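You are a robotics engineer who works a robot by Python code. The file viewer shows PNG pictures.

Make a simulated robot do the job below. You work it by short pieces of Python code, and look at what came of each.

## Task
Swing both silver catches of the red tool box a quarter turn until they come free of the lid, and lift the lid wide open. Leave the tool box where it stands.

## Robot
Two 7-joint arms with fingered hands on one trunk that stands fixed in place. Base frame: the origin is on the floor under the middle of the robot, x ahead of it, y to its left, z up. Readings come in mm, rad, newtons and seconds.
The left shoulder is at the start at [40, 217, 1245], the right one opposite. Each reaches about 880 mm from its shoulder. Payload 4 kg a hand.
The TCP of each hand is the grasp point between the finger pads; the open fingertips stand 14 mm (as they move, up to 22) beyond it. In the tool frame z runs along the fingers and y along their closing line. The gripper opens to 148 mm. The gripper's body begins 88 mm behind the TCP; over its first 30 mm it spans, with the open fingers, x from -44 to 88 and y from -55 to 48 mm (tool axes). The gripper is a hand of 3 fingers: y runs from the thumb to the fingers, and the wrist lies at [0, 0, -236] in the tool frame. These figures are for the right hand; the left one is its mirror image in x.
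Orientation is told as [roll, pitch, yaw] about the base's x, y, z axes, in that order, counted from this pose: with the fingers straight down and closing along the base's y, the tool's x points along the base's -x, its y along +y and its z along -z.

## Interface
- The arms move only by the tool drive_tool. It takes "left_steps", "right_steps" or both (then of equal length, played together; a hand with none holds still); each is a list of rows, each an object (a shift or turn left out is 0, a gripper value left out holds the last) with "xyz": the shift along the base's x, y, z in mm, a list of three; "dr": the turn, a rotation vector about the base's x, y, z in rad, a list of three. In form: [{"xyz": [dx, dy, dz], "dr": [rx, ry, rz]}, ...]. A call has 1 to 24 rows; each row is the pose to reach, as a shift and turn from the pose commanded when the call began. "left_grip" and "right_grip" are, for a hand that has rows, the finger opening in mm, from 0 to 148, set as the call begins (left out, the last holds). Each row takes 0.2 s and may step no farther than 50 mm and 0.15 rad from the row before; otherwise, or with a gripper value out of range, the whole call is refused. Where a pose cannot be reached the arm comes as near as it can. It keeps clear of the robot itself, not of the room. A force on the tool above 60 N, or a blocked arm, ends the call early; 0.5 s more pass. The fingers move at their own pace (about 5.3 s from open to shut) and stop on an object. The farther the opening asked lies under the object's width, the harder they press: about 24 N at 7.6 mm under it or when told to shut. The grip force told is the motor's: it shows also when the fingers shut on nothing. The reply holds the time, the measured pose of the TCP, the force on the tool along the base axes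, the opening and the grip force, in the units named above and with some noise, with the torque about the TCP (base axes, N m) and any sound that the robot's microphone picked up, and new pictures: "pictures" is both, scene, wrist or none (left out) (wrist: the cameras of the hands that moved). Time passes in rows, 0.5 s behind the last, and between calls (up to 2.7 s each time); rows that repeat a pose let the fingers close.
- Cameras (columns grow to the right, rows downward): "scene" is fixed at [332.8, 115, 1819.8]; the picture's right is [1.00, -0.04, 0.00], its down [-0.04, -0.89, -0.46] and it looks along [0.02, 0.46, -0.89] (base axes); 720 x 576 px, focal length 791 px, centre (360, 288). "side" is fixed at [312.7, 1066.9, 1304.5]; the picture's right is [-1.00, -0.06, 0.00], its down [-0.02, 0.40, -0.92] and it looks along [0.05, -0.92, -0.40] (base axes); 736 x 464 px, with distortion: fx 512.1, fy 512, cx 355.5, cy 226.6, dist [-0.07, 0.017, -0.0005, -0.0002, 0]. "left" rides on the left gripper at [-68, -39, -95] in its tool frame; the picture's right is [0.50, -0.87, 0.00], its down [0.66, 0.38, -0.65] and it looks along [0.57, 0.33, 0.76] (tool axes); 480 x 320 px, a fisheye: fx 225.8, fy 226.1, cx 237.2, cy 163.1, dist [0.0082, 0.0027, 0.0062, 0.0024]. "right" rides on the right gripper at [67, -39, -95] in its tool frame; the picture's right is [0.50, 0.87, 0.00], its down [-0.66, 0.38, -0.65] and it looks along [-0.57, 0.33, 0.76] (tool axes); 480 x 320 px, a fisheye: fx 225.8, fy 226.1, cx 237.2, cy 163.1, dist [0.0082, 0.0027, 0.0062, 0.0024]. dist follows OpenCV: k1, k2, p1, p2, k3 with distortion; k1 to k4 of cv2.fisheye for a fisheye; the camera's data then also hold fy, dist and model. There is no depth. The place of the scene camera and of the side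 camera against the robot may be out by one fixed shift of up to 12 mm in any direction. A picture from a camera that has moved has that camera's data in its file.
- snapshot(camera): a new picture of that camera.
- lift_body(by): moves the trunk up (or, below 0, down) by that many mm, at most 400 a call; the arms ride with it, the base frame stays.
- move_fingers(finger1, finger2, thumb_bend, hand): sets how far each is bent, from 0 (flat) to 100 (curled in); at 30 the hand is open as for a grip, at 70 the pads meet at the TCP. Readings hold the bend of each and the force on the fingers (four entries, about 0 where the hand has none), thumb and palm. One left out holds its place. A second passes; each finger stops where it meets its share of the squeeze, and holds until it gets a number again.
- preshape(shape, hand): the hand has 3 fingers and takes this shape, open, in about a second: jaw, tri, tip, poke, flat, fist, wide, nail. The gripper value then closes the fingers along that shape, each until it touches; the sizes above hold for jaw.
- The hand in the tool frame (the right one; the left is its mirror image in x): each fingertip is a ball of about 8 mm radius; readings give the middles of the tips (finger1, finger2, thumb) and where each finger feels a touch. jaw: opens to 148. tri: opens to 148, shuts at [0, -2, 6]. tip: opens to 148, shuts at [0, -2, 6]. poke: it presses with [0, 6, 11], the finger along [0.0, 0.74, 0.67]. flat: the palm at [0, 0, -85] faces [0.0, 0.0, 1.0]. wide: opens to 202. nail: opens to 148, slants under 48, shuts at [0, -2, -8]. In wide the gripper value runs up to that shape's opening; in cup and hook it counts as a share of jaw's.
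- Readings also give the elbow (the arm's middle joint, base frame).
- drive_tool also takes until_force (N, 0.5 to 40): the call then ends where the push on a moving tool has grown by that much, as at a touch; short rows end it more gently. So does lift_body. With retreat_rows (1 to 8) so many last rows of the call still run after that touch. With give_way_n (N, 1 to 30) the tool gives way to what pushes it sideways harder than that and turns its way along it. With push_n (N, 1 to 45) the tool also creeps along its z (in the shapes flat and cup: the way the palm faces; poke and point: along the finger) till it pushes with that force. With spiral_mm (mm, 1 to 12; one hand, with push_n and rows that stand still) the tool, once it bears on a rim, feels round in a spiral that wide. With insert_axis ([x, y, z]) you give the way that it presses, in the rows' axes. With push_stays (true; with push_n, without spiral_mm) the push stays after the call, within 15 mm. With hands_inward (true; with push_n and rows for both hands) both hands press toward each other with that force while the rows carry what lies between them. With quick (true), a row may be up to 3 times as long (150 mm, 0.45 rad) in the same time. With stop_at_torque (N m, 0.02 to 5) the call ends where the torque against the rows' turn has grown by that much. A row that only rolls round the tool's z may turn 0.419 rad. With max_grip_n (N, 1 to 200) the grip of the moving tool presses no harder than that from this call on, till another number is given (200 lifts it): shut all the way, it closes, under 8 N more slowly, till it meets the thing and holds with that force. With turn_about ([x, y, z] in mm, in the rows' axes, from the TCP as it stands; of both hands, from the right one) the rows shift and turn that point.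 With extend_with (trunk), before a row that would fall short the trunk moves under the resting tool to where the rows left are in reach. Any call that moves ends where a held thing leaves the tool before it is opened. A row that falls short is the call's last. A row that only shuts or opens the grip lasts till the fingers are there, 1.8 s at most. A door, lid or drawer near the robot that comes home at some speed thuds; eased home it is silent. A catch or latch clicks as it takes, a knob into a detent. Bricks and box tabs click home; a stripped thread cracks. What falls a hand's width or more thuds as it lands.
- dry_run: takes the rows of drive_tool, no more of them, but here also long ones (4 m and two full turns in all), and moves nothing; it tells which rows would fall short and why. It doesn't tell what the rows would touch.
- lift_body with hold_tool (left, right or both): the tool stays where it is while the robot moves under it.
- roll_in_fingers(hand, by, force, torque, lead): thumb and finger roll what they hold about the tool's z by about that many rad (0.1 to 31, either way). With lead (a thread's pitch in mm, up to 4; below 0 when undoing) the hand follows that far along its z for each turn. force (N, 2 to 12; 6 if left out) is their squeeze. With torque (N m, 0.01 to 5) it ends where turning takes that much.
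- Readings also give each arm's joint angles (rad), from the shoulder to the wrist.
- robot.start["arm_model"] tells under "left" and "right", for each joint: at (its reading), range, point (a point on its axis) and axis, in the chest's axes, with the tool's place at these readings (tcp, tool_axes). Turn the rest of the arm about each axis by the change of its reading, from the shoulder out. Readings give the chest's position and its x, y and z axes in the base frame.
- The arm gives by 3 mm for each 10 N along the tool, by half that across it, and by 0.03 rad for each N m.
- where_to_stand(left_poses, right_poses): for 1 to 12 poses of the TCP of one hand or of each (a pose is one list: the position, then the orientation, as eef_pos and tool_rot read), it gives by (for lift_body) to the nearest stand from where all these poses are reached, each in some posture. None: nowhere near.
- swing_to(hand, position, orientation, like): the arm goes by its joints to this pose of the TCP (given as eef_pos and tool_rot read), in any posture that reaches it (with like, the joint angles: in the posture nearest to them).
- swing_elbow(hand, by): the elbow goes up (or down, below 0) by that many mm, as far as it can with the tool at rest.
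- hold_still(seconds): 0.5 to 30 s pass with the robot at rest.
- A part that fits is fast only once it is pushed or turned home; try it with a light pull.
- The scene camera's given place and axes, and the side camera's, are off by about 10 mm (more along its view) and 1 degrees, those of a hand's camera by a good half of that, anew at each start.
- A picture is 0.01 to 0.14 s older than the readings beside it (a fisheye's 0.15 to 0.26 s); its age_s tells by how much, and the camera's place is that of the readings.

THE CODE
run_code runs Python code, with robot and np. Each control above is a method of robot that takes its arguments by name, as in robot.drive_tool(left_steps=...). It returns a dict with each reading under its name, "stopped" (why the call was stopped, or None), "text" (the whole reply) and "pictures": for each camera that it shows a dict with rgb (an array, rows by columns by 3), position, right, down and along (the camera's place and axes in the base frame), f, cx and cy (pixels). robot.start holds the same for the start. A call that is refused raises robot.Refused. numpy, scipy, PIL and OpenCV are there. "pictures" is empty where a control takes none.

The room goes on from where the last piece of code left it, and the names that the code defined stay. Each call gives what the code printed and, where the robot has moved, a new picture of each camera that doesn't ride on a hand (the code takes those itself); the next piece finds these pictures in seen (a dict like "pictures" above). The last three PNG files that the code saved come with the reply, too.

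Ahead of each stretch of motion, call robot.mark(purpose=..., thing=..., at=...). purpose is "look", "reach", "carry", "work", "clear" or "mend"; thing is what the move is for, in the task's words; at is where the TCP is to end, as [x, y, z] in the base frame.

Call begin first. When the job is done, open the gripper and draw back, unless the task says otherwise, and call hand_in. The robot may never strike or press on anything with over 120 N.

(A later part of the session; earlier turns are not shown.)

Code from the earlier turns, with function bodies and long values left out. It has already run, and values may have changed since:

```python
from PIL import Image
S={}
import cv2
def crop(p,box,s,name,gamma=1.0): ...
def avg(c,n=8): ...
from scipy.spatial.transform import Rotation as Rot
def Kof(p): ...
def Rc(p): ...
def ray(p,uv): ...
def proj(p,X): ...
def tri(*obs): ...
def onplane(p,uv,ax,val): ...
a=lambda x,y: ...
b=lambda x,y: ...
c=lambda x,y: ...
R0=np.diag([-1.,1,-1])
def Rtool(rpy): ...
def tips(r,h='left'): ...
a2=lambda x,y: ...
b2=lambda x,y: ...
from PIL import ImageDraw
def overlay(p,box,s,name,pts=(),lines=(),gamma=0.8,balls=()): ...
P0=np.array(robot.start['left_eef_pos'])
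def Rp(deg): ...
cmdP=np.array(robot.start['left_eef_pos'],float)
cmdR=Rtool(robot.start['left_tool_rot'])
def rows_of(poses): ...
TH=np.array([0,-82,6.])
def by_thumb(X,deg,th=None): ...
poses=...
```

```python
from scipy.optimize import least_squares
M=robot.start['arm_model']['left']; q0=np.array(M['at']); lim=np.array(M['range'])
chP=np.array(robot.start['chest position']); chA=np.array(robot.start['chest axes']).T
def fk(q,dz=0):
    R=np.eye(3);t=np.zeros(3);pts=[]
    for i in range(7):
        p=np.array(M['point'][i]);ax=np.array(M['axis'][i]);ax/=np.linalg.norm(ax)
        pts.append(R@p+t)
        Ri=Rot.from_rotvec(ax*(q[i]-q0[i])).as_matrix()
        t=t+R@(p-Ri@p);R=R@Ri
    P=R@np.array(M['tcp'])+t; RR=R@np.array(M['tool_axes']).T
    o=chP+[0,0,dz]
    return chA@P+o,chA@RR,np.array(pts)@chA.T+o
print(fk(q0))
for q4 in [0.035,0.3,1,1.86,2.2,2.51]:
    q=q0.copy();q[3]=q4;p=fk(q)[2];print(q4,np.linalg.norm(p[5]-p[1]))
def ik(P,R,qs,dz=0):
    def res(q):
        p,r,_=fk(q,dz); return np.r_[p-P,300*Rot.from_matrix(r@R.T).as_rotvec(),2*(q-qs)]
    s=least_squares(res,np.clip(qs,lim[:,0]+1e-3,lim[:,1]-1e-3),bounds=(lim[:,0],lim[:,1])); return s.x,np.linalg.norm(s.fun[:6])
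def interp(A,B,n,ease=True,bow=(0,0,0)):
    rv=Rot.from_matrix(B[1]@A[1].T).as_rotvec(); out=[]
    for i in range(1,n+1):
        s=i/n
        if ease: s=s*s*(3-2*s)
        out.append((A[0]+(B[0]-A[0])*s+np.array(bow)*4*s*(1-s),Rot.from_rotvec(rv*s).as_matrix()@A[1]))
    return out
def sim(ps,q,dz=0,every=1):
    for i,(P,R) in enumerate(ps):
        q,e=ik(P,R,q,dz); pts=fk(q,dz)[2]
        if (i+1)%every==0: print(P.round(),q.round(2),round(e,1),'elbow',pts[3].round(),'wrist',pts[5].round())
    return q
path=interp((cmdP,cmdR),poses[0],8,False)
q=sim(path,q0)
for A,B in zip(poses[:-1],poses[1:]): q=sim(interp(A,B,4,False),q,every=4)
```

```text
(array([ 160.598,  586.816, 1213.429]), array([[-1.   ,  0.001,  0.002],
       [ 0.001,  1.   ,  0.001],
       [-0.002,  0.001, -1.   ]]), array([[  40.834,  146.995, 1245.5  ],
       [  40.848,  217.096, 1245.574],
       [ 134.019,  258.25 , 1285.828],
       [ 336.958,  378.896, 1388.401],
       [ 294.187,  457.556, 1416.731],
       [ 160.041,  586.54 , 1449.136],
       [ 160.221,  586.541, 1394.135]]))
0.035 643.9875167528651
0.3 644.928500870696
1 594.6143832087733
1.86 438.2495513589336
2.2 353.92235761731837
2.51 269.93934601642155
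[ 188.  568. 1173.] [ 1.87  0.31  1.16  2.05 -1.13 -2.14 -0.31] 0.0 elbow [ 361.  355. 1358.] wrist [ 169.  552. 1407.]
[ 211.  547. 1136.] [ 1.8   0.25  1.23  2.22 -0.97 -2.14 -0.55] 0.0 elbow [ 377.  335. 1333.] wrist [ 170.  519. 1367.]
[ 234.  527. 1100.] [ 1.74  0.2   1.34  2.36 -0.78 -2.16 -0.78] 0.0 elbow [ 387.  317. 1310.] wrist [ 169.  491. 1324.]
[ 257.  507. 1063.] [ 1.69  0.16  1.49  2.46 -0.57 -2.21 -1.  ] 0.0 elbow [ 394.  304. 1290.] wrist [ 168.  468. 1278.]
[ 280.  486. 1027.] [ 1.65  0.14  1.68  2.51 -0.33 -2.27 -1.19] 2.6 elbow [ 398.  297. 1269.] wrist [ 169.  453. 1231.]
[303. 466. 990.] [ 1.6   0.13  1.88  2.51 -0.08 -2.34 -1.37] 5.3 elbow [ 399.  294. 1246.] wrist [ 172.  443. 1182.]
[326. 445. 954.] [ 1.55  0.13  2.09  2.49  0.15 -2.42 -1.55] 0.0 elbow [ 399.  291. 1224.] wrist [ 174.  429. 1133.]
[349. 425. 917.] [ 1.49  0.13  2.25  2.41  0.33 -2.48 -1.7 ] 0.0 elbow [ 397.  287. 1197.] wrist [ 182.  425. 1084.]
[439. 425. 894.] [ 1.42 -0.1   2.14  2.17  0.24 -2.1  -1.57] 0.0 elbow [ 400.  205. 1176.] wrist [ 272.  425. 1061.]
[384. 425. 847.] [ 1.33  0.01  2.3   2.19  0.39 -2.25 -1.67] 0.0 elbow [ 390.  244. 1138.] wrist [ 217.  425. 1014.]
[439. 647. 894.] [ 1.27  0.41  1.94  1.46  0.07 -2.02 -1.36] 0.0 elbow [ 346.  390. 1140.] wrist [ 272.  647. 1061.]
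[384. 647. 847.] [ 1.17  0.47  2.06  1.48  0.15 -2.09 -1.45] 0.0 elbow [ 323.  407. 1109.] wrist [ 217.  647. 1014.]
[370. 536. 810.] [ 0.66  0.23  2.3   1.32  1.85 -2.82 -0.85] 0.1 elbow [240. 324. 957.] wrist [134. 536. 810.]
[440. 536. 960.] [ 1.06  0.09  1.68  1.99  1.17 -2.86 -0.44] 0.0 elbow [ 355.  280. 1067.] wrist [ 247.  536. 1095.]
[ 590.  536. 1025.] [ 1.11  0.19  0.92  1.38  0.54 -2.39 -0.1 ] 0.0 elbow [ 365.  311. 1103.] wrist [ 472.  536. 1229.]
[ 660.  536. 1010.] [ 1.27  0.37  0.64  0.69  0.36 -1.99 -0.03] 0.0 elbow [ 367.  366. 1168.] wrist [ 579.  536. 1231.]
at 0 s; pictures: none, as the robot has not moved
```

```python
def ik_e(P,R,qs,sw,dz=0):
    # sw: swivel of the elbow about the shoulder-wrist line, 0 = up
    sh=fk(q0,dz)[2][1]; W=P-R[:,2]*236; u=(W-sh)/np.linalg.norm(W-sh)
    e1=np.array([0,0,1.])-u*u[2]; e1/=np.linalg.norm(e1); e2=np.cross(u,e1)
    tgt=e1*np.cos(sw)+e2*np.sin(sw)
    def res(q):
        p,r,pts=fk(q,dz); e=pts[3]-sh; e-=u*(e@u); e/=np.linalg.norm(e)
        return np.r_[p-P,300*Rot.from_matrix(r@R.T).as_rotvec(),100*(e-tgt)]
    s=least_squares(res,np.clip(qs,lim[:,0]+1e-3,lim[:,1]-1e-3),bounds=(lim[:,0],lim[:,1])); return s.x,np.linalg.norm(s.fun)
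for k in [0,3,5,7]:
    print('pose',k,poses[k][0].round())
    q=np.array([1.4,.2,2.,2.,.2,-2.2,-1.3])
    for sw in range(90,-150,-30):
        q,e=ik_e(*poses[k],q,np.radians(sw)); print(sw,q.round(2),round(e,1),fk(q)[2][3].round())
```

```text
pose 0 [349. 425. 917.]
90 [ 1.28 -0.03  2.07  2.4   0.82 -2.86 -1.07] 7.2 [ 387.  233. 1127.]
60 [ 1.58  0.21  2.32  2.41  0.14 -2.3  -1.96] 0.0 [ 394.  315. 1229.]
30 [ 1.87  0.53  2.54  2.41 -0.23 -1.77 -2.64] 0.0 [ 341.  416. 1313.]
0 [ 2.11  0.79  2.57  2.39 -0.43 -1.41 -3.  ] 18.9 [ 264.  488. 1351.]
-30 [ 2.17  0.89  2.55  2.33 -0.56 -1.32 -3.  ] 60.0 [ 234.  511. 1347.]
-60 [ 2.38  1.04  2.45  2.22 -0.84 -1.05 -3.  ] 100.1 [ 175.  541. 1351.]
-90 [ 2.97  1.29  2.2   2.06 -1.35 -0.48 -3.  ] 129.3 [  71.  575. 1318.]
-120 [ 2.97  1.33  2.2   2.03 -1.37 -0.47 -3.  ] 162.0 [  70.  577. 1307.]
pose 3 [439. 647. 894.]
90 [ 1.25  0.41  1.92  1.46  0.11 -2.04 -1.33] 0.0 [ 345.  388. 1134.]
60 [ 1.55  0.55  2.21  1.46 -0.41 -1.67 -1.79] 0.0 [ 339.  429. 1222.]
30 [ 1.83  0.76  2.47  1.46 -0.86 -1.24 -2.15] 0.0 [ 290.  483. 1286.]
0 [ 2.06  0.93  2.57  1.5  -1.14 -0.96 -2.34] 21.0 [ 233.  520. 1319.]
-30 [ 2.8   1.38  2.57  1.56 -2.03 -0.2  -2.42] 29.8 [  82.  579. 1287.]
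-60 [ 2.94  1.52  2.57  1.48 -2.86 -0.13 -1.75] 17.2 [  66.  583. 1241.]
-90 [ 2.97  1.6   2.57  1.42 -2.86 -0.16 -1.79] 58.8 [  61.  582. 1214.]
-120 [ 2.97  1.65  2.57  1.37 -2.78 -0.21 -1.89] 101.8 [  58.  580. 1196.]
pose 5 [370. 536. 810.]
90 [ 0.73  0.32  2.45  1.26  1.66 -2.86 -0.97] 16.1 [252. 351. 977.]
60 [ 0.82  0.44  2.57  1.24  1.38 -2.86 -1.1 ] 44.3 [ 260.  387. 1005.]
30 [ 0.87  0.5   2.57  1.25  1.25 -2.86 -1.13] 83.9 [ 263.  406. 1023.]
0 [ 0.9   0.54  2.57  1.26  1.15 -2.86 -1.15] 123.2 [ 264.  420. 1038.]
-30 [ 0.92  0.56  2.57  1.26  1.1  -2.86 -1.16] 159.0 [ 265.  426. 1044.]
-60 [ 0.89  0.53  2.57  1.25  1.18 -2.86 -1.14] 187.4 [ 264.  416. 1033.]
-90 [ 0.78  0.4   2.57  1.22  1.48 -2.86 -1.09] 200.9 [255. 373. 992.]
-120 [-0.4   0.43  0.5   1.32  2.86 -0.8  -1.96] 1.2 [-63. 382. 935.]
pose 7 [ 590.  536. 1025.]
90 [ 1.55  0.05  1.59  1.38 -0.47 -1.79 -0.9 ] 0.0 [ 404.  265. 1236.]
60 [ 1.83  0.11  2.01  1.38 -0.99 -1.34 -1.22] 0.0 [ 392.  286. 1324.]
30 [ 2.06  0.28  2.4   1.38 -1.49 -0.89 -1.38] 0.0 [ 355.  339. 1389.]
0 [ 2.17  0.42  2.57  1.39 -1.78 -0.71 -1.39] 24.2 [ 324.  382. 1410.]
-30 [ 2.21  0.48  2.57  1.4  -1.79 -0.74 -1.43] 67.6 [ 308.  402. 1415.]
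-60 [ 2.25  0.54  2.57  1.41 -1.79 -0.75 -1.48] 109.0 [ 294.  419. 1417.]
-90 [ 2.27  0.57  2.57  1.42 -1.8  -0.76 -1.51] 146.9 [ 286.  429. 1417.]
-120 [ 2.26  0.56  2.57  1.42 -1.8  -0.76 -1.49] 178.4 [ 290.  424. 1417.]
at 0 s; pictures: none, as the robot has not moved
```

```python
rng=np.random.default_rng(0)
for k in [0,3,5,7]:
    print('pose',k,poses[k][0].round())
    for sw in [-30,-60,-90,-120,-150,180,150,120]:
        sols=[]
        for t in range(7):
            qs=np.array([rng.uniform(-.5,1),rng.uniform(0,1.2),rng.uniform(-1,1.5),1.6,rng.uniform(-2.5,2.5),rng.uniform(-2,2),rng.uniform(-2.5,2.5)])
            q,e=ik_e(*poses[k],qs,np.radians(sw))
            if e<1 and not any(np.abs(q-s).max()<.1 for s in sols): sols.append(q)
        for q in sols: print(sw,q.round(2),fk(q)[2][3].round())
```

```text
pose 0 [349. 425. 917.]
-30 [-0.56  1.88 -0.53  2.41  2.44  0.95 -1.22] [ 114.  570. 1313.]
-30 [-0.56  1.88 -0.53  2.41 -0.2  -0.95  2.42] [ 115.  570. 1313.]
-60 [ 1.51  1.74 -2.26  2.41  0.27 -0.82  1.64] [   1.  581. 1229.]
-90 [-0.86  1.05  0.45  2.41  0.79 -1.01  0.98] [ -71.  540. 1114.]
-120 [-0.56  0.68  0.54  2.41  1.13 -1.4   0.61] [-82. 459. 999.]
-150 [-0.28  0.34  0.72  2.41  1.37 -1.87  0.43] [-30. 357. 914.]
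180 [ 0.04  0.06  0.97  2.41  1.59 -2.42  0.36] [ 73. 264. 883.]
pose 3 [439. 647. 894.]
-30 [-0.8   1.84 -0.25  1.46  1.13  0.33  0.55] [ 125.  571. 1286.]
-60 [-1.13  1.53  0.5   1.46 -0.99  0.23  2.4 ] [  53.  583. 1222.]
-60 [-1.12  1.53  0.5   1.46  2.27 -0.23 -0.63] [  53.  583. 1222.]
-90 [-0.48  1.24  0.29  1.46 -1.76  0.67  2.61] [  15.  565. 1134.]
-90 [-0.48  1.24  0.29  1.46  1.73 -0.67 -0.19] [  15.  565. 1134.]
-120 [-0.23  0.96  0.49  1.46  1.57 -1.12 -0.15] [  21.  524. 1047.]
-120 [-0.23  0.96  0.49  1.46 -2.18  1.12  2.39] [  21.  524. 1047.]
-150 [ 0.03  0.71  0.73  1.46  1.46 -1.56 -0.17] [ 70. 470. 982.]
180 [ 0.31  0.51  1.    1.46  1.31 -1.96 -0.26] [149. 418. 959.]
150 [ 0.61  0.39  1.29  1.46  1.07 -2.23 -0.45] [236. 381. 982.]
120 [ 0.93  0.35  1.61  1.46  0.66 -2.27 -0.82] [ 308.  370. 1046.]
pose 5 [370. 536. 810.]
-30 [-0.02  1.17 -1.21  1.32 -1.24 -1.48 -2.85] [  48.  542. 1076.]
-30 [-0.02  1.17 -1.21  1.32  1.05  1.48 -0.56] [  48.  542. 1076.]
-60 [-0.44  0.97 -0.4   1.32  0.74  1.06 -0.29] [ -25.  512. 1038.]
-60 [-0.44  0.97 -0.4   1.32 -1.83 -1.06 -2.86] [ -25.  512. 1038.]
-90 [-0.5   0.7   0.09  1.32  0.16  0.78  0.18] [-66. 454. 987.]
-90 [-0.5   0.7   0.09  1.32 -2.57 -0.78 -2.56] [-66. 454. 987.]
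-120 [-0.4   0.43  0.49  1.32 -0.68  0.8   0.74] [-63. 383. 936.]
-150 [-0.22  0.22  0.88  1.32 -1.39  1.11  1.  ] [-17. 319. 898.]
-150 [-0.22  0.22  0.88  1.32  2.35 -1.11 -1.54] [-17. 319. 898.]
180 [ 0.03  0.09  1.28  1.32 -1.97  1.53  0.95] [ 58. 278. 884.]
180 [ 0.03  0.09  1.28  1.32  2.07 -1.53 -1.29] [ 59. 278. 885.]
150 [ 0.3   0.07  1.71  1.32  1.91 -2.02 -1.12] [145. 271. 898.]
150 [ 0.3   0.07  1.71  1.32 -2.57  2.02  0.68] [145. 271. 898.]
120 [ 0.56  0.16  2.13  1.32  1.83 -2.54 -0.96] [218. 301. 936.]
pose 7 [ 590.  536. 1025.]
-30 [-0.85  2.33  0.03  1.38 -0.6   0.42  2.7 ] [ 250.  482. 1389.]
-60 [ 2.14  1.09 -2.55  1.38  2.06 -0.77  0.34] [ 209.  533. 1324.]
-90 [ 1.5   1.22 -1.52  1.38  1.79 -1.21  0.52] [ 193.  550. 1236.]
-120 [ 0.89  1.07 -0.53  1.38 -2.52  1.67  2.72] [ 205.  530. 1147.]
-120 [ 0.9   1.07 -0.53  1.38  1.63 -1.67  0.58] [ 205.  530. 1147.]
-150 [ 0.77  0.79  0.01  1.38  1.47 -2.09  0.57] [ 242.  476. 1082.]
180 [ 0.85  0.51  0.4   1.38  1.24 -2.41  0.45] [ 294.  404. 1058.]
180 [0.85 0.51 0.4  1.38 2.54 2.41 1.75] [ 294.  404. 1058.]
150 [1.02 0.27 0.78 1.38 2.   2.46 1.32] [ 348.  334. 1082.]
150 [ 1.02  0.27  0.78  1.38  0.78 -2.46  0.1 ] [ 348.  334. 1082.]
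120 [ 1.26  0.1   1.17  1.38  0.13 -2.2  -0.44] [ 388.  283. 1147.]
at 0 s; pictures: none, as the robot has not moved
```

```python
for pl in [60,70,80]:
    poses=[by_thumb([295,645,855],45),by_thumb([385,645,832],45),by_thumb([330,645,785],45),by_thumb([330,600,860],45),by_thumb([385,425,832],45),by_thumb([330,425,785],45),by_thumb([320,480,830],45),
     (np.array([375,536,810.]),Rp(pl)),(np.array([400,536,890.]),Rp(pl-15)),(np.array([440,536,960.]),Rp(pl-28)),(np.array([590,536,1025.]),Rp(25)),(np.array([660,536,1010.]),Rp(15))]
    print(pl,robot.dry_run(left_steps=rows_of(poses))['text'])
```

```text
60 every row is in reach
left fingertips at the last pose, as now bent (base frame): [[699.0, 464.0, 1017.0], [700.0, 606.0, 1017.0], [581.0, 535.0, 985.0]]
70 every row is in reach
left fingertips at the last pose, as now bent (base frame): [[699.0, 464.0, 1017.0], [700.0, 606.0, 1017.0], [581.0, 535.0, 985.0]]
80 left hand would fall short: row 8 (row 8: joint 3, 6 at its end (1 is at the shoulder); short by 23.0 mm and 0.157 rad; another posture of the arm reaches the last pose; with extend_with the robot looks for a place from which the rows are in reach)
left fingertips at the last pose, as now bent (base frame): [[699.0, 464.0, 1017.0], [700.0, 606.0, 1017.0], [581.0, 535.0, 985.0]]
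at 0 s; pictures: scene, side
```

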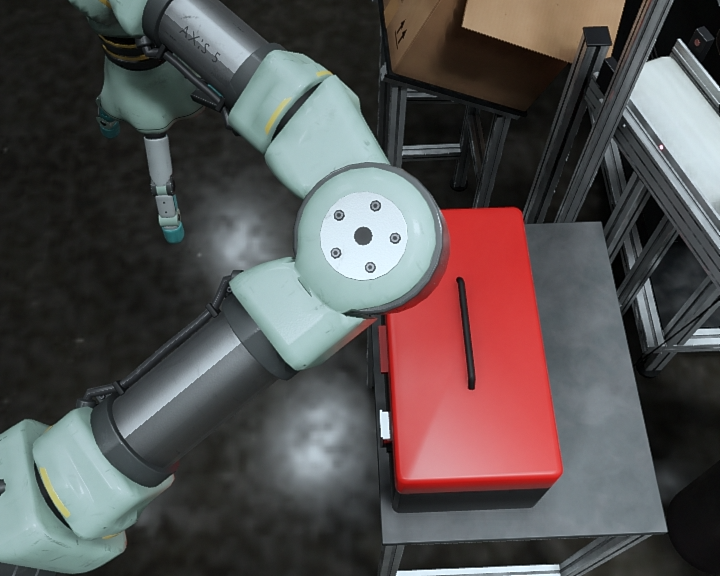

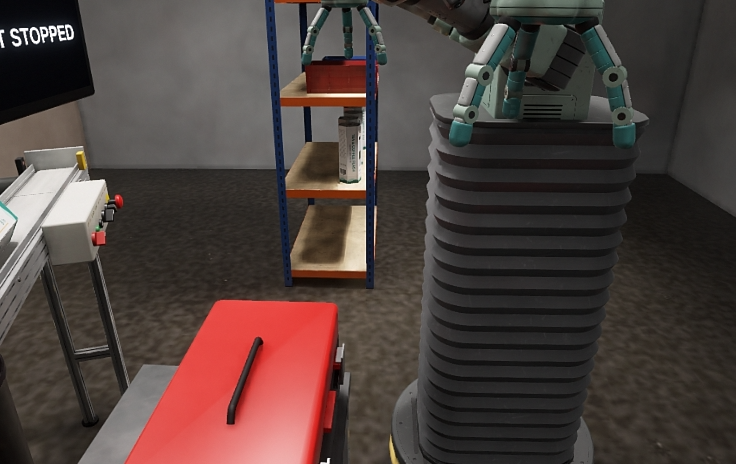

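```python
LOG=[]
def show(r):
    print('stopped',r['stopped'],'t',r['clock'],'P',r['left_eef_pos'],'rot',r['left_tool_rot'],'F',r['left_ft_force'],'w',r['left_gripper_width'],'ff',r['left_finger forces'],'bend',r['left_bend'])
    print(' tips',tips(r).round(1).tolist(),'q',r['left_joint angles'],'elbow',r['left_elbow'])
    for l in r['text'].split('\n'):
        if not l.startswith(('left_','right_','clock','chest','trunk')) or 'touch' in l: print('  ',l)
def go(ps,**kw):
    global cmdP,cmdR,last
    r=robot.drive_tool(left_steps=rows_of(ps),**kw); last=r
    if r['stopped'] or 'give_way_n' in kw or 'push_n' in kw: cmdP=np.array(r['left_eef_pos'],float); cmdR=Rtool(r['left_tool_rot'])
    else: cmdP,cmdR=ps[-1]
    show(r); return r
def record(r,n=6):
    e={c:avg(c,n) for c in ['scene','side','left']}; e['r']=r; LOG.append(e); return e
LOG.append(dict(S,r=robot.start))
T=by_thumb([305,645,860],45)
path=interp((cmdP,cmdR),T,18)
print(robot.dry_run(left_steps=rows_of(path))['text'])
robot.mark(purpose='reach',thing='left silver catch of the red tool box',at=[float(v) for v in T[0]])
r=go(path)
e=record(r)
crop(e['left'],(0,0,480,320),3,'l.png',0.8)
```

```text
every row is in reach
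left fingertips at the last pose, as now bent (base frame): [[390.0, 573.0, 949.0], [390.0, 715.0, 949.0], [303.0, 644.0, 862.0]]
stopped None t 4.8 P [356.5, 643.9, 922.5] rot [0.783, -0.003, -1.568] F [-0.3, 0.2, -1.1] w 147.9 ff [0.0, 0.1, 0.0, 0.0, 0.0, 0.0] bend [30.0, 30.0, 30.0]
 tips [[390.3, 573.1, 947.4], [389.7, 715.3, 947.6], [302.0, 643.4, 860.9]] q [1.461, 0.55, 2.025, 1.695, -0.087, -2.171, -1.592] elbow [335.8, 431.3, 1201.2]
   left joints allow a turn about the tool's z of: [2.443, -5.585]
at 5 s; pictures: scene, side, l.png
```

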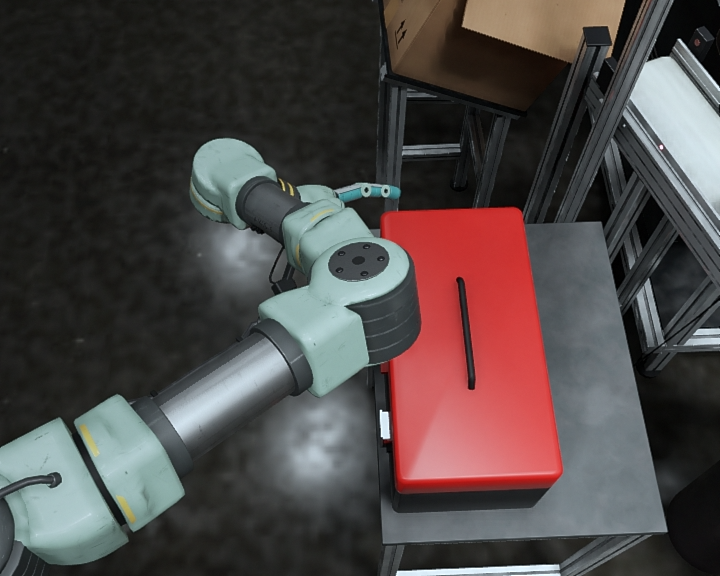

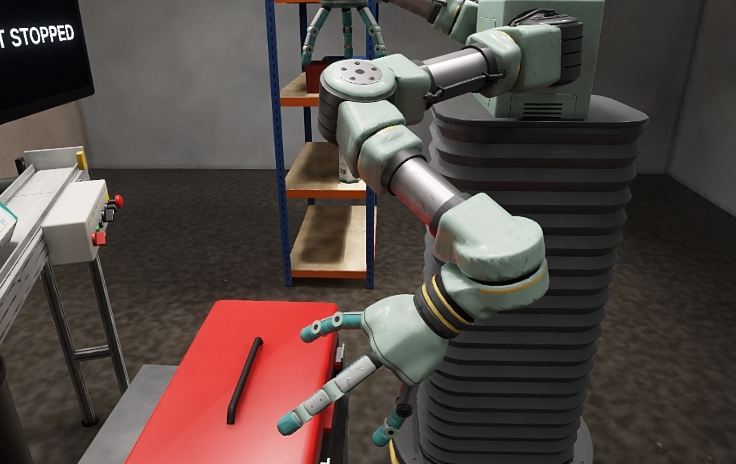

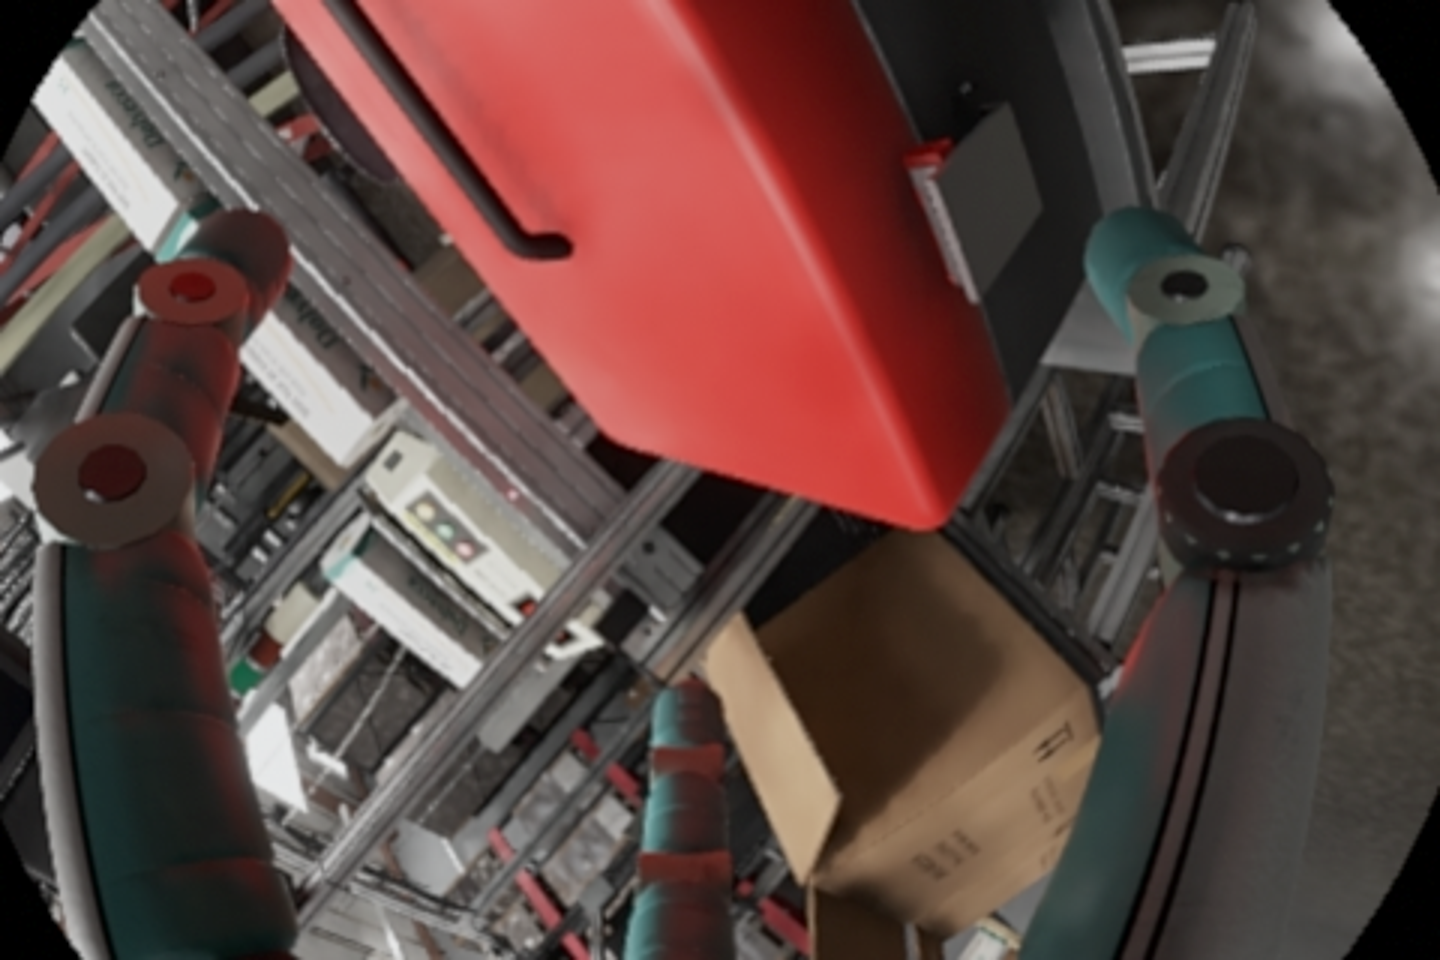

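```python
def avgf(c,n):
    return np.mean([robot.snapshot(camera=c)['pictures'][c]['rgb'].astype(float) for i in range(n)],0)
A=avgf('left',30)
def cropf(A,box,s,name,gamma=1,top=255):
    B=cv2.resize(A[box[1]:box[3],box[0]:box[2]],None,fx=s,fy=s,interpolation=cv2.INTER_CUBIC)
    Image.fromarray((255*np.clip(B/top,0,1)**gamma).astype(np.uint8)).save(name)
cropf(A,(285,10,365,115),12,'a.png',0.6,130)
overlay(e['side'],(260,290,430,464),7,'b.png',balls=list(tips(r)))
overlay(e['scene'],(340,160,440,240),8,'c.png',balls=list(tips(r)))
```

```text
at 5 s; pictures: a.png, b.png, c.png
```

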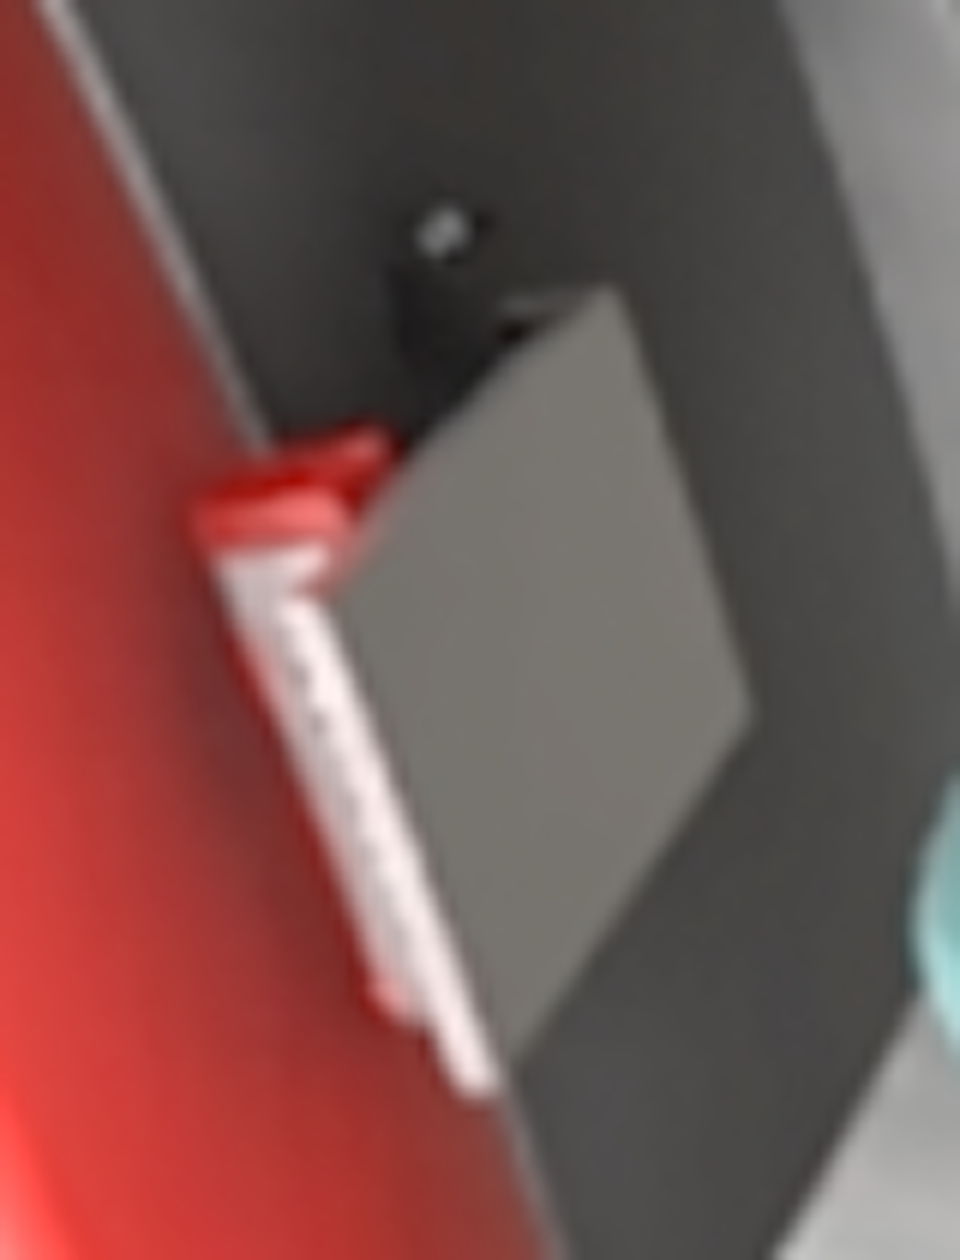

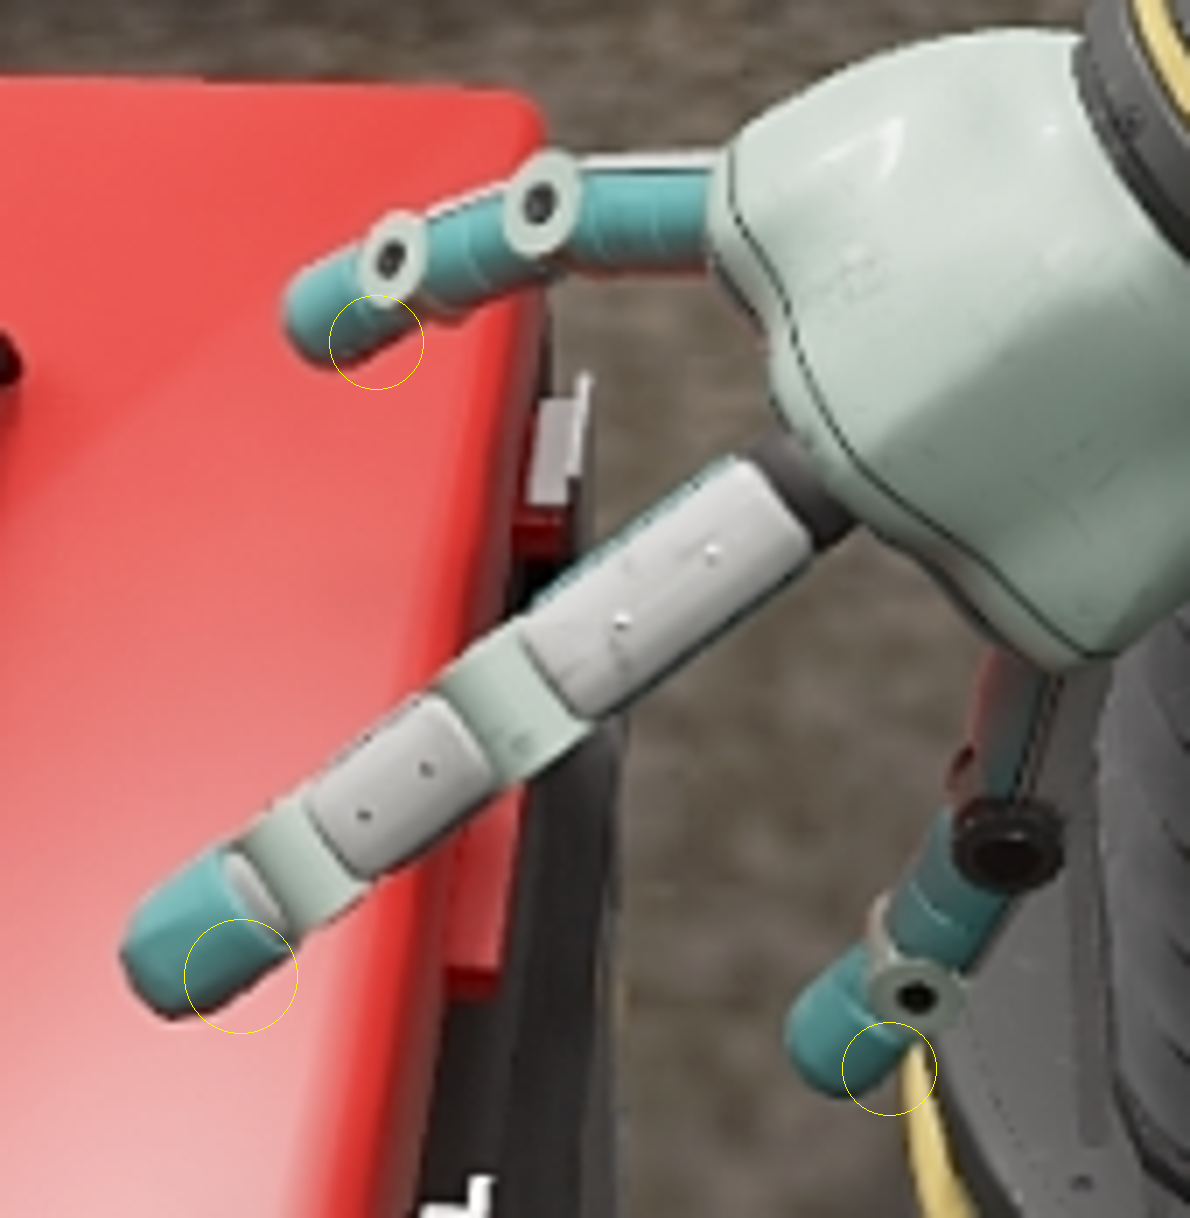

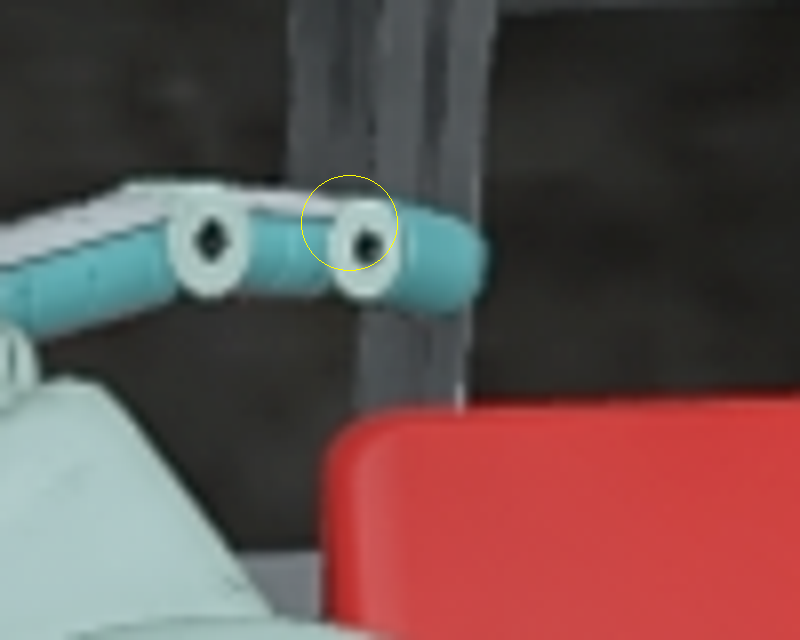

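```python
def px(box,s): return lambda x,y:(box[0]+x/s-.5,box[1]+y/s-.5)
def adj(p,d):
    q=dict(p);R=Rc(p);q['position']=p['position']+R@d[:3];R2=R@Rot.from_rotvec(d[3:]).as_matrix()
    q['right'],q['down'],q['along']=R2.T;return q
OBS=[] # (log index, cam, point or name, uv, sigma)
t0l,t0r,t1=tips(LOG[0]['r']),tips(LOG[0]['r'],'right'),tips(LOG[1]['r'])
f=px((280,0),4)
for X,u in zip(list(t0l)+list(t0r),[(720,547),(1376,557),(924,443),(409,243),(104,241),(274,219)]): OBS.append((0,'side',X,f(*u),.8))
f=px((80,80),5); OBS+= [(0,'scene',t0l[2],f(470,770),1),(0,'scene',t0l[1],f(151,250),1)]
f=px((260,290),7); OBS+=[(1,'side',t1[0],f(335,314),.7),(1,'side',t1[1],f(184,953),.7),(1,'side',t1[2],f(837,1043),.7)]
f=px((340,160),8); OBS+=[(1,'scene',t1[1],f(438,262),.7)]
fa,fb,fc=px((340,190),4),px((200,280),6),px((270,60),8); fl=px((285,10),12); fL=px((0,0),3); fb2=px((322,335),18); fa2=px((370,400),18); fb3=px((260,290),7)
OBS+=[(0,'scene','h1',fa(526,790),.7),(0,'side','h1',fb(362,378),.7),(0,'scene','h2',fa(476,360),.7),(0,'side','h2',fb(184,855),.7),(1,'left','h2',fL(562,245),1),
(0,'scene','tab1',fa(165,730),.5),(0,'side','tab1',fb(817,667),.5),(0,'scene','tab2',fa(154,543),.5),(0,'side','tab2',fb(790,890),.5),
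(0,'side','tab2b',fb(787,916),.5),
(0,'scene','c1ta',fa2(192,670),.5),(0,'side','c1ta',fb2(405,150),.5),(0,'scene','c1tb',fa2(172,172),.5),(0,'side','c1tb',fb2(380,415),.5),
(0,'scene','c1ba',fa2(190,855),.5),(0,'side','c1bb',fb2(378,895),.5),
(1,'side','c2ta',fb3(493,1178),.5),
(1,'left','c2ta',fl(325,590),.5),(1,'left','c2tb',fl(503,1085),.5),(1,'left','c2ba',fl(612,283),.5),(1,'left','c2bb',fl(756,715),.5),
(0,'scene','tc',fa(170,1415),.5),(0,'side','tc',fb(903,553),.5),(1,'left','tc2',fL(1225,378),8),
]
names=dict(x0=382,y0=536,yaw=0,zt=825,zb=774,cy=111,cw=18.5,tx=4,tz=812,tzb=806,tw=35,hx=118,hy=78,hz=857,tcx=-3,tcy=-240,tcz=680)
def model(g):
    L=dict(h1=(g['hx'],-g['hy'],g['hz']),h2=(g['hx'],g['hy'],g['hz']),tab1=(g['tx'],-g['tw'],g['tz']),tab2=(g['tx'],g['tw'],g['tz']),tab2b=(g['tx'],g['tw'],g['tzb']),tc=(g['tcx'],g['tcy'],g['tcz']))
    for n,s in (('c1',-1),('c2',1)):
        for m,z in (('t',g['zt']),('b',g['zb'])):
            L[n+m+'a']=(0,s*g['cy']-g['cw'],z);L[n+m+'b']=(0,s*g['cy']+g['cw'],z)
    Rz=Rot.from_euler('z',g['yaw']).as_matrix()
    return {k:Rz@np.array(v,float)+[g['x0'],g['y0'],0] for k,v in L.items()}
OBS=[o for o in OBS if not(isinstance(o[2],str) and o[2]=='tc2')]
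cams=['scene','side','left']
def fit(verbose=True):
    global D,G
    def res(v):
        D={c:v[6*i:6*i+6] for i,c in enumerate(cams)};g=dict(zip(names,v[18:]));m=model(g);out=[]
        for i,c,X,uv,s in OBS:
            out+=list((proj(adj(LOG[i][c],D[c]),m[X] if isinstance(X,str) else X)[0]-uv)/s)
        for c in cams:
            out+=list(D[c][:3]/(4 if c=='left' else 10))+list(D[c][3:]/(.007 if c=='left' else .013))
        return out
    s=least_squares(res,np.r_[np.zeros(18),list(names.values())],x_scale='jac')
    sd=np.sqrt(np.diag(np.linalg.inv(s.jac.T@s.jac)))
    D={c:s.x[6*i:6*i+6] for i,c in enumerate(cams)};G=dict(zip(names,s.x[18:]))
    print(D);print({k:(round(float(v),3),round(float(w),2)) for (k,v),w in zip(G.items(),sd[18:])})
    if verbose: print([(o[0],o[1],o[2] if isinstance(o[2],str) else 'tip',(s.fun[2*j:2*j+2]*o[4]).round(1).tolist()) for j,o in enumerate(OBS)])
fit()
overlay(adj(e['left'],D['left']),(0,0,480,320),3,'l.png',balls=list(t1),pts=list(model(G).values()))
```

```text
{'scene': array([ -5.904, -10.761,  -7.588,  -0.004,  -0.008,  -0.003]), 'side': array([10.995, -1.121, -8.523, -0.003, -0.003,  0.004]), 'left': array([ 5.912, -4.759,  8.902, -0.001,  0.008, -0.003])}
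{'x0': (358.848, 0.65), 'y0': (548.222, 1.02), 'yaw': (0.003, 0.0), 'zt': (825.052, 1.1), 'zb': (774.398, 1.39), 'cy': (111.687, 0.48), 'cw': (18.27, 0.23), 'tx': (5.159, 0.45), 'tz': (812.553, 1.17), 'tzb': (805.422, 1.44), 'tw': (35.117, 0.42), 'hx': (119.237, 0.65), 'hy': (78.529, 0.56), 'hz': (859.215, 1.15), 'tcx': (-0.841, 0.79), 'tcy': (-240.224, 1.17), 'tcz': (678.258, 2.11)}
[(0, 'side', 'tip', [0.8, 0.5]), (0, 'side', 'tip', [0.2, -0.3]), (0, 'side', 'tip', [0.2, -0.3]), (0, 'side', 'tip', [-0.6, -0.3]), (0, 'side', 'tip', [0.2, 0.0]), (0, 'side', 'tip', [-0.2, 0.0]), (0, 'scene', 'tip', [-0.4, -0.2]), (0, 'scene', 'tip', [0.4, -0.2]), (1, 'side', 'tip', [-0.7, 1.8]), (1, 'side', 'tip', [-0.1, -0.8]), (1, 'side', 'tip', [-0.3, -0.4]), (1, 'scene', 'tip', [-0.2, 0.4]), (0, 'scene', 'h1', [-0.2, -0.4]), (0, 'side', 'h1', [-0.2, -0.2]), (0, 'scene', 'h2', [0.5, -0.1]), (0, 'side', 'h2', [0.1, -0.2]), (1, 'left', 'h2', [1.3, 0.3]), (0, 'scene', 'tab1', [-0.2, -0.4]), (0, 'side', 'tab1', [-0.0, 0.1]), (0, 'scene', 'tab2', [-0.0, -0.2]), (0, 'side', 'tab2', [-0.4, 0.2]), (0, 'side', 'tab2b', [0.2, -0.0]), (0, 'scene', 'c1ta', [0.3, -0.2]), (0, 'side', 'c1ta', [0.2, 0.1]), (0, 'scene', 'c1tb', [0.0, 0.6]), (0, 'side', 'c1tb', [-0.2, 0.1]), (0, 'scene', 'c1ba', [-0.2, 0.3]), (0, 'side', 'c1bb', [0.4, -0.0]), (1, 'side', 'c2ta', [0.1, -0.4]), (1, 'left', 'c2ta', [-0.3, 0.1]), (1, 'left', 'c2tb', [0.3, -0.1]), (1, 'left', 'c2ba', [-0.1, -0.1]), (1, 'left', 'c2bb', [-0.1, 0.0]), (0, 'scene', 'tc', [0.1, -0.0]), (0, 'side', 'tc', [0.2, 0.0])]
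at 5 s; pictures: l.png
```

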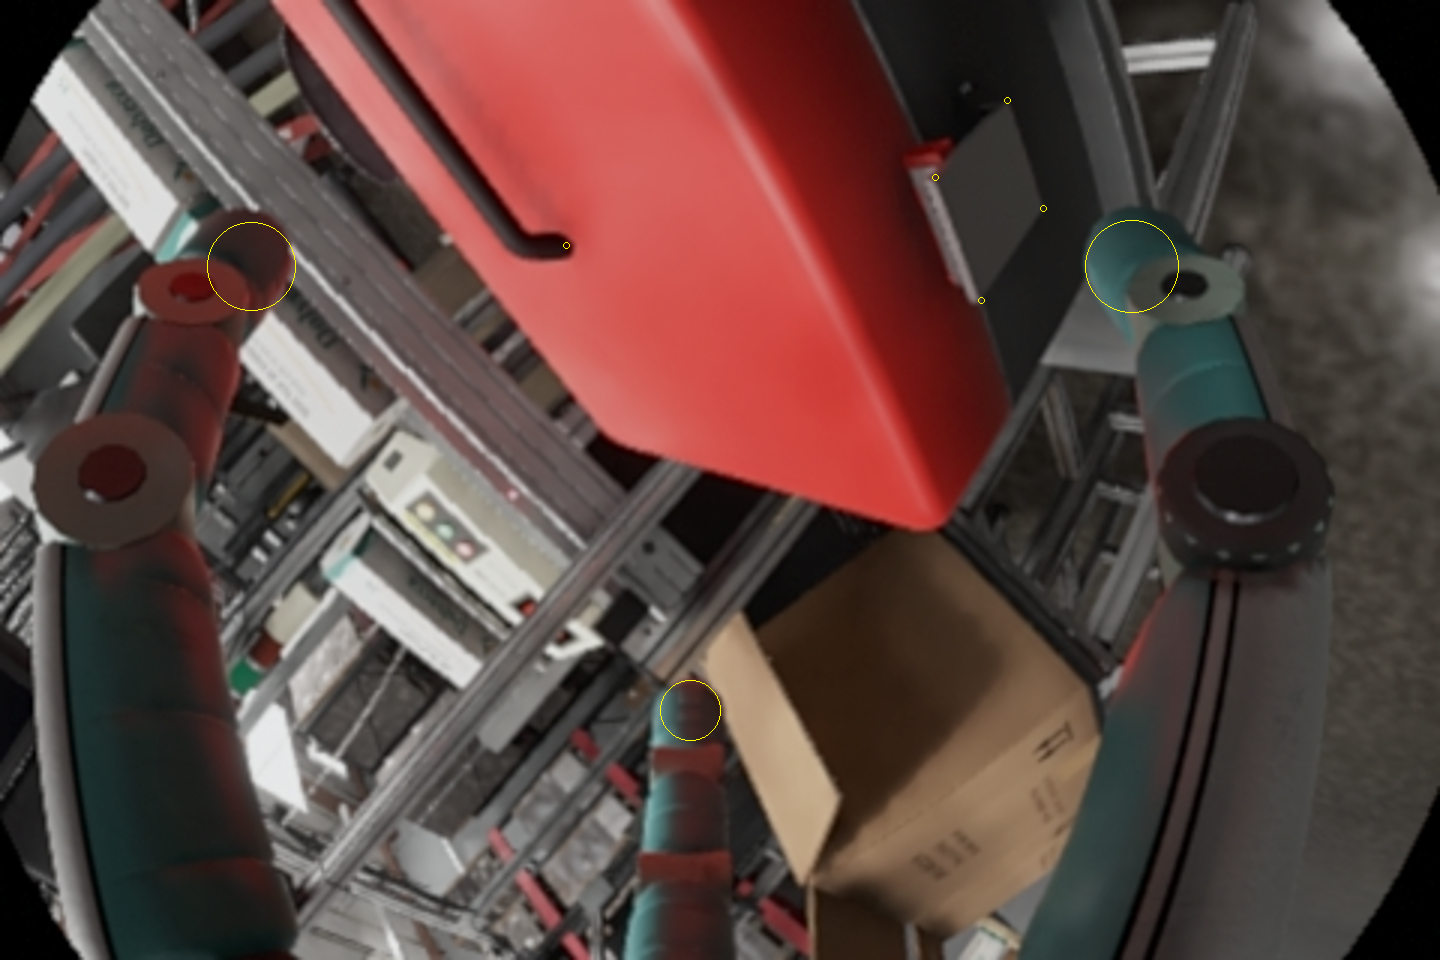

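```python
C=lambda i,c:adj(LOG[i][c],D[c])
y1=G['y0']-G['cy'];y2=G['y0']+G['cy'];cw=G['cw']
for n,q in dict(platebot=(378,895),platebot_in=(325,895),platetop=(380,415),platetop_in=(343,415),hook=(240,488),lugtop=(330,535),lugbot=(322,628),lug_in=(200,628),blockbot=(275,965),blockbot_in=(195,965)).items():
    print(n,onplane(C(0,'side'),fb2(*q),1,y1+cw+(3 if n[:3] in('lug','blo') else 0)))
print('tab root',onplane(C(0,'side'),fb(745,890),1,G['y0']+35),onplane(C(0,'scene'),fa(193,730),2,812.5))
for yy in [0,2,4,6]:
    print(yy,'pin',onplane(C(1,'left'),fl(443,232),1,y2-cw-yy),'arm',onplane(C(1,'left'),fl(505,303),1,y2-cw-yy),'blk',onplane(C(1,'left'),fl(390,265),1,y2-cw-yy),'lug in',onplane(C(1,'left'),fl(192,510),1,y2-cw-yy),'lug out',onplane(C(1,'left'),fl(325,490),1,y2-cw-yy),onplane(C(1,'left'),fl(378,425),1,y2-cw-yy))
print('lid back corner',tri((C(0,'scene'),fa(885,1135)),(C(0,'side'),fb(105,122))))
print('lid back edge',onplane(C(0,'scene'),fa(817,640),2,855),'front',onplane(C(0,'scene'),fa(203,860),2,850))
print('lid lower edge back',onplane(C(0,'scene'),fa(835,1193),2,803),'front',onplane(C(0,'scene'),fa(240,1216),2,803))
cropf(A,(305,20,345,60),24,'a.png',0.8,100)
B=avgf('scene',30); cropf(B,(374,425,398,460),30,'b.png',0.8,120)
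cropf(LOG[0]['side']['rgb'].astype(float),(326,360,350,395),30,'c.png',0.8,100)
```

```text
platebot [359.668 454.806 774.397]
platebot_in [364.22  454.806 774.186]
platetop [358.703 454.806 825.36 ]
platetop_in [361.791 454.806 825.232]
hook [370.564 454.806 817.304]
lugtop [362.8   457.806 815.126]
lugbot [363.647 457.806 805.357]
lug_in [373.924 457.806 804.904]
blockbot [368.35  457.806 768.919]
blockbot_in [375.23  457.806 768.59 ]
tab root [372.995 583.222 812.364] [373.998 512.281 812.5  ]
0 pin [381.877 641.639 754.214] arm [366.967 641.639 775.679] blk [383.892 641.639 760.969] lug in [377.116 641.639 809.078] lug out [366.493 641.639 808.786] [367.516 641.639 798.018]
2 pin [378.    639.639 761.067] arm [363.597 639.639 781.802] blk [379.946 639.639 767.592] lug in [373.401 639.639 814.065] lug out [363.139 639.639 813.782] [364.127 639.639 803.38 ]
4 pin [374.123 637.639 767.919] arm [360.227 637.639 787.924] blk [376.    637.639 774.214] lug in [369.686 637.639 819.051] lug out [359.785 637.639 818.778] [360.738 637.639 808.742]
6 pin [370.245 635.639 774.771] arm [356.857 635.639 794.046] blk [372.055 635.639 780.837] lug in [365.971 635.639 824.037] lug out [356.431 635.639 823.774] [357.35  635.639 814.105]
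lid back corner (array([578.141, 353.973, 856.663]), [0.1, 0.1])
lid back edge [581.272 519.747 855.   ] front [373.139 452.953 850.   ]
lid lower edge back [573.108 348.737 803.   ] front [380.746 348.713 803.   ]
at 5 s; pictures: a.png, b.png, c.png
```

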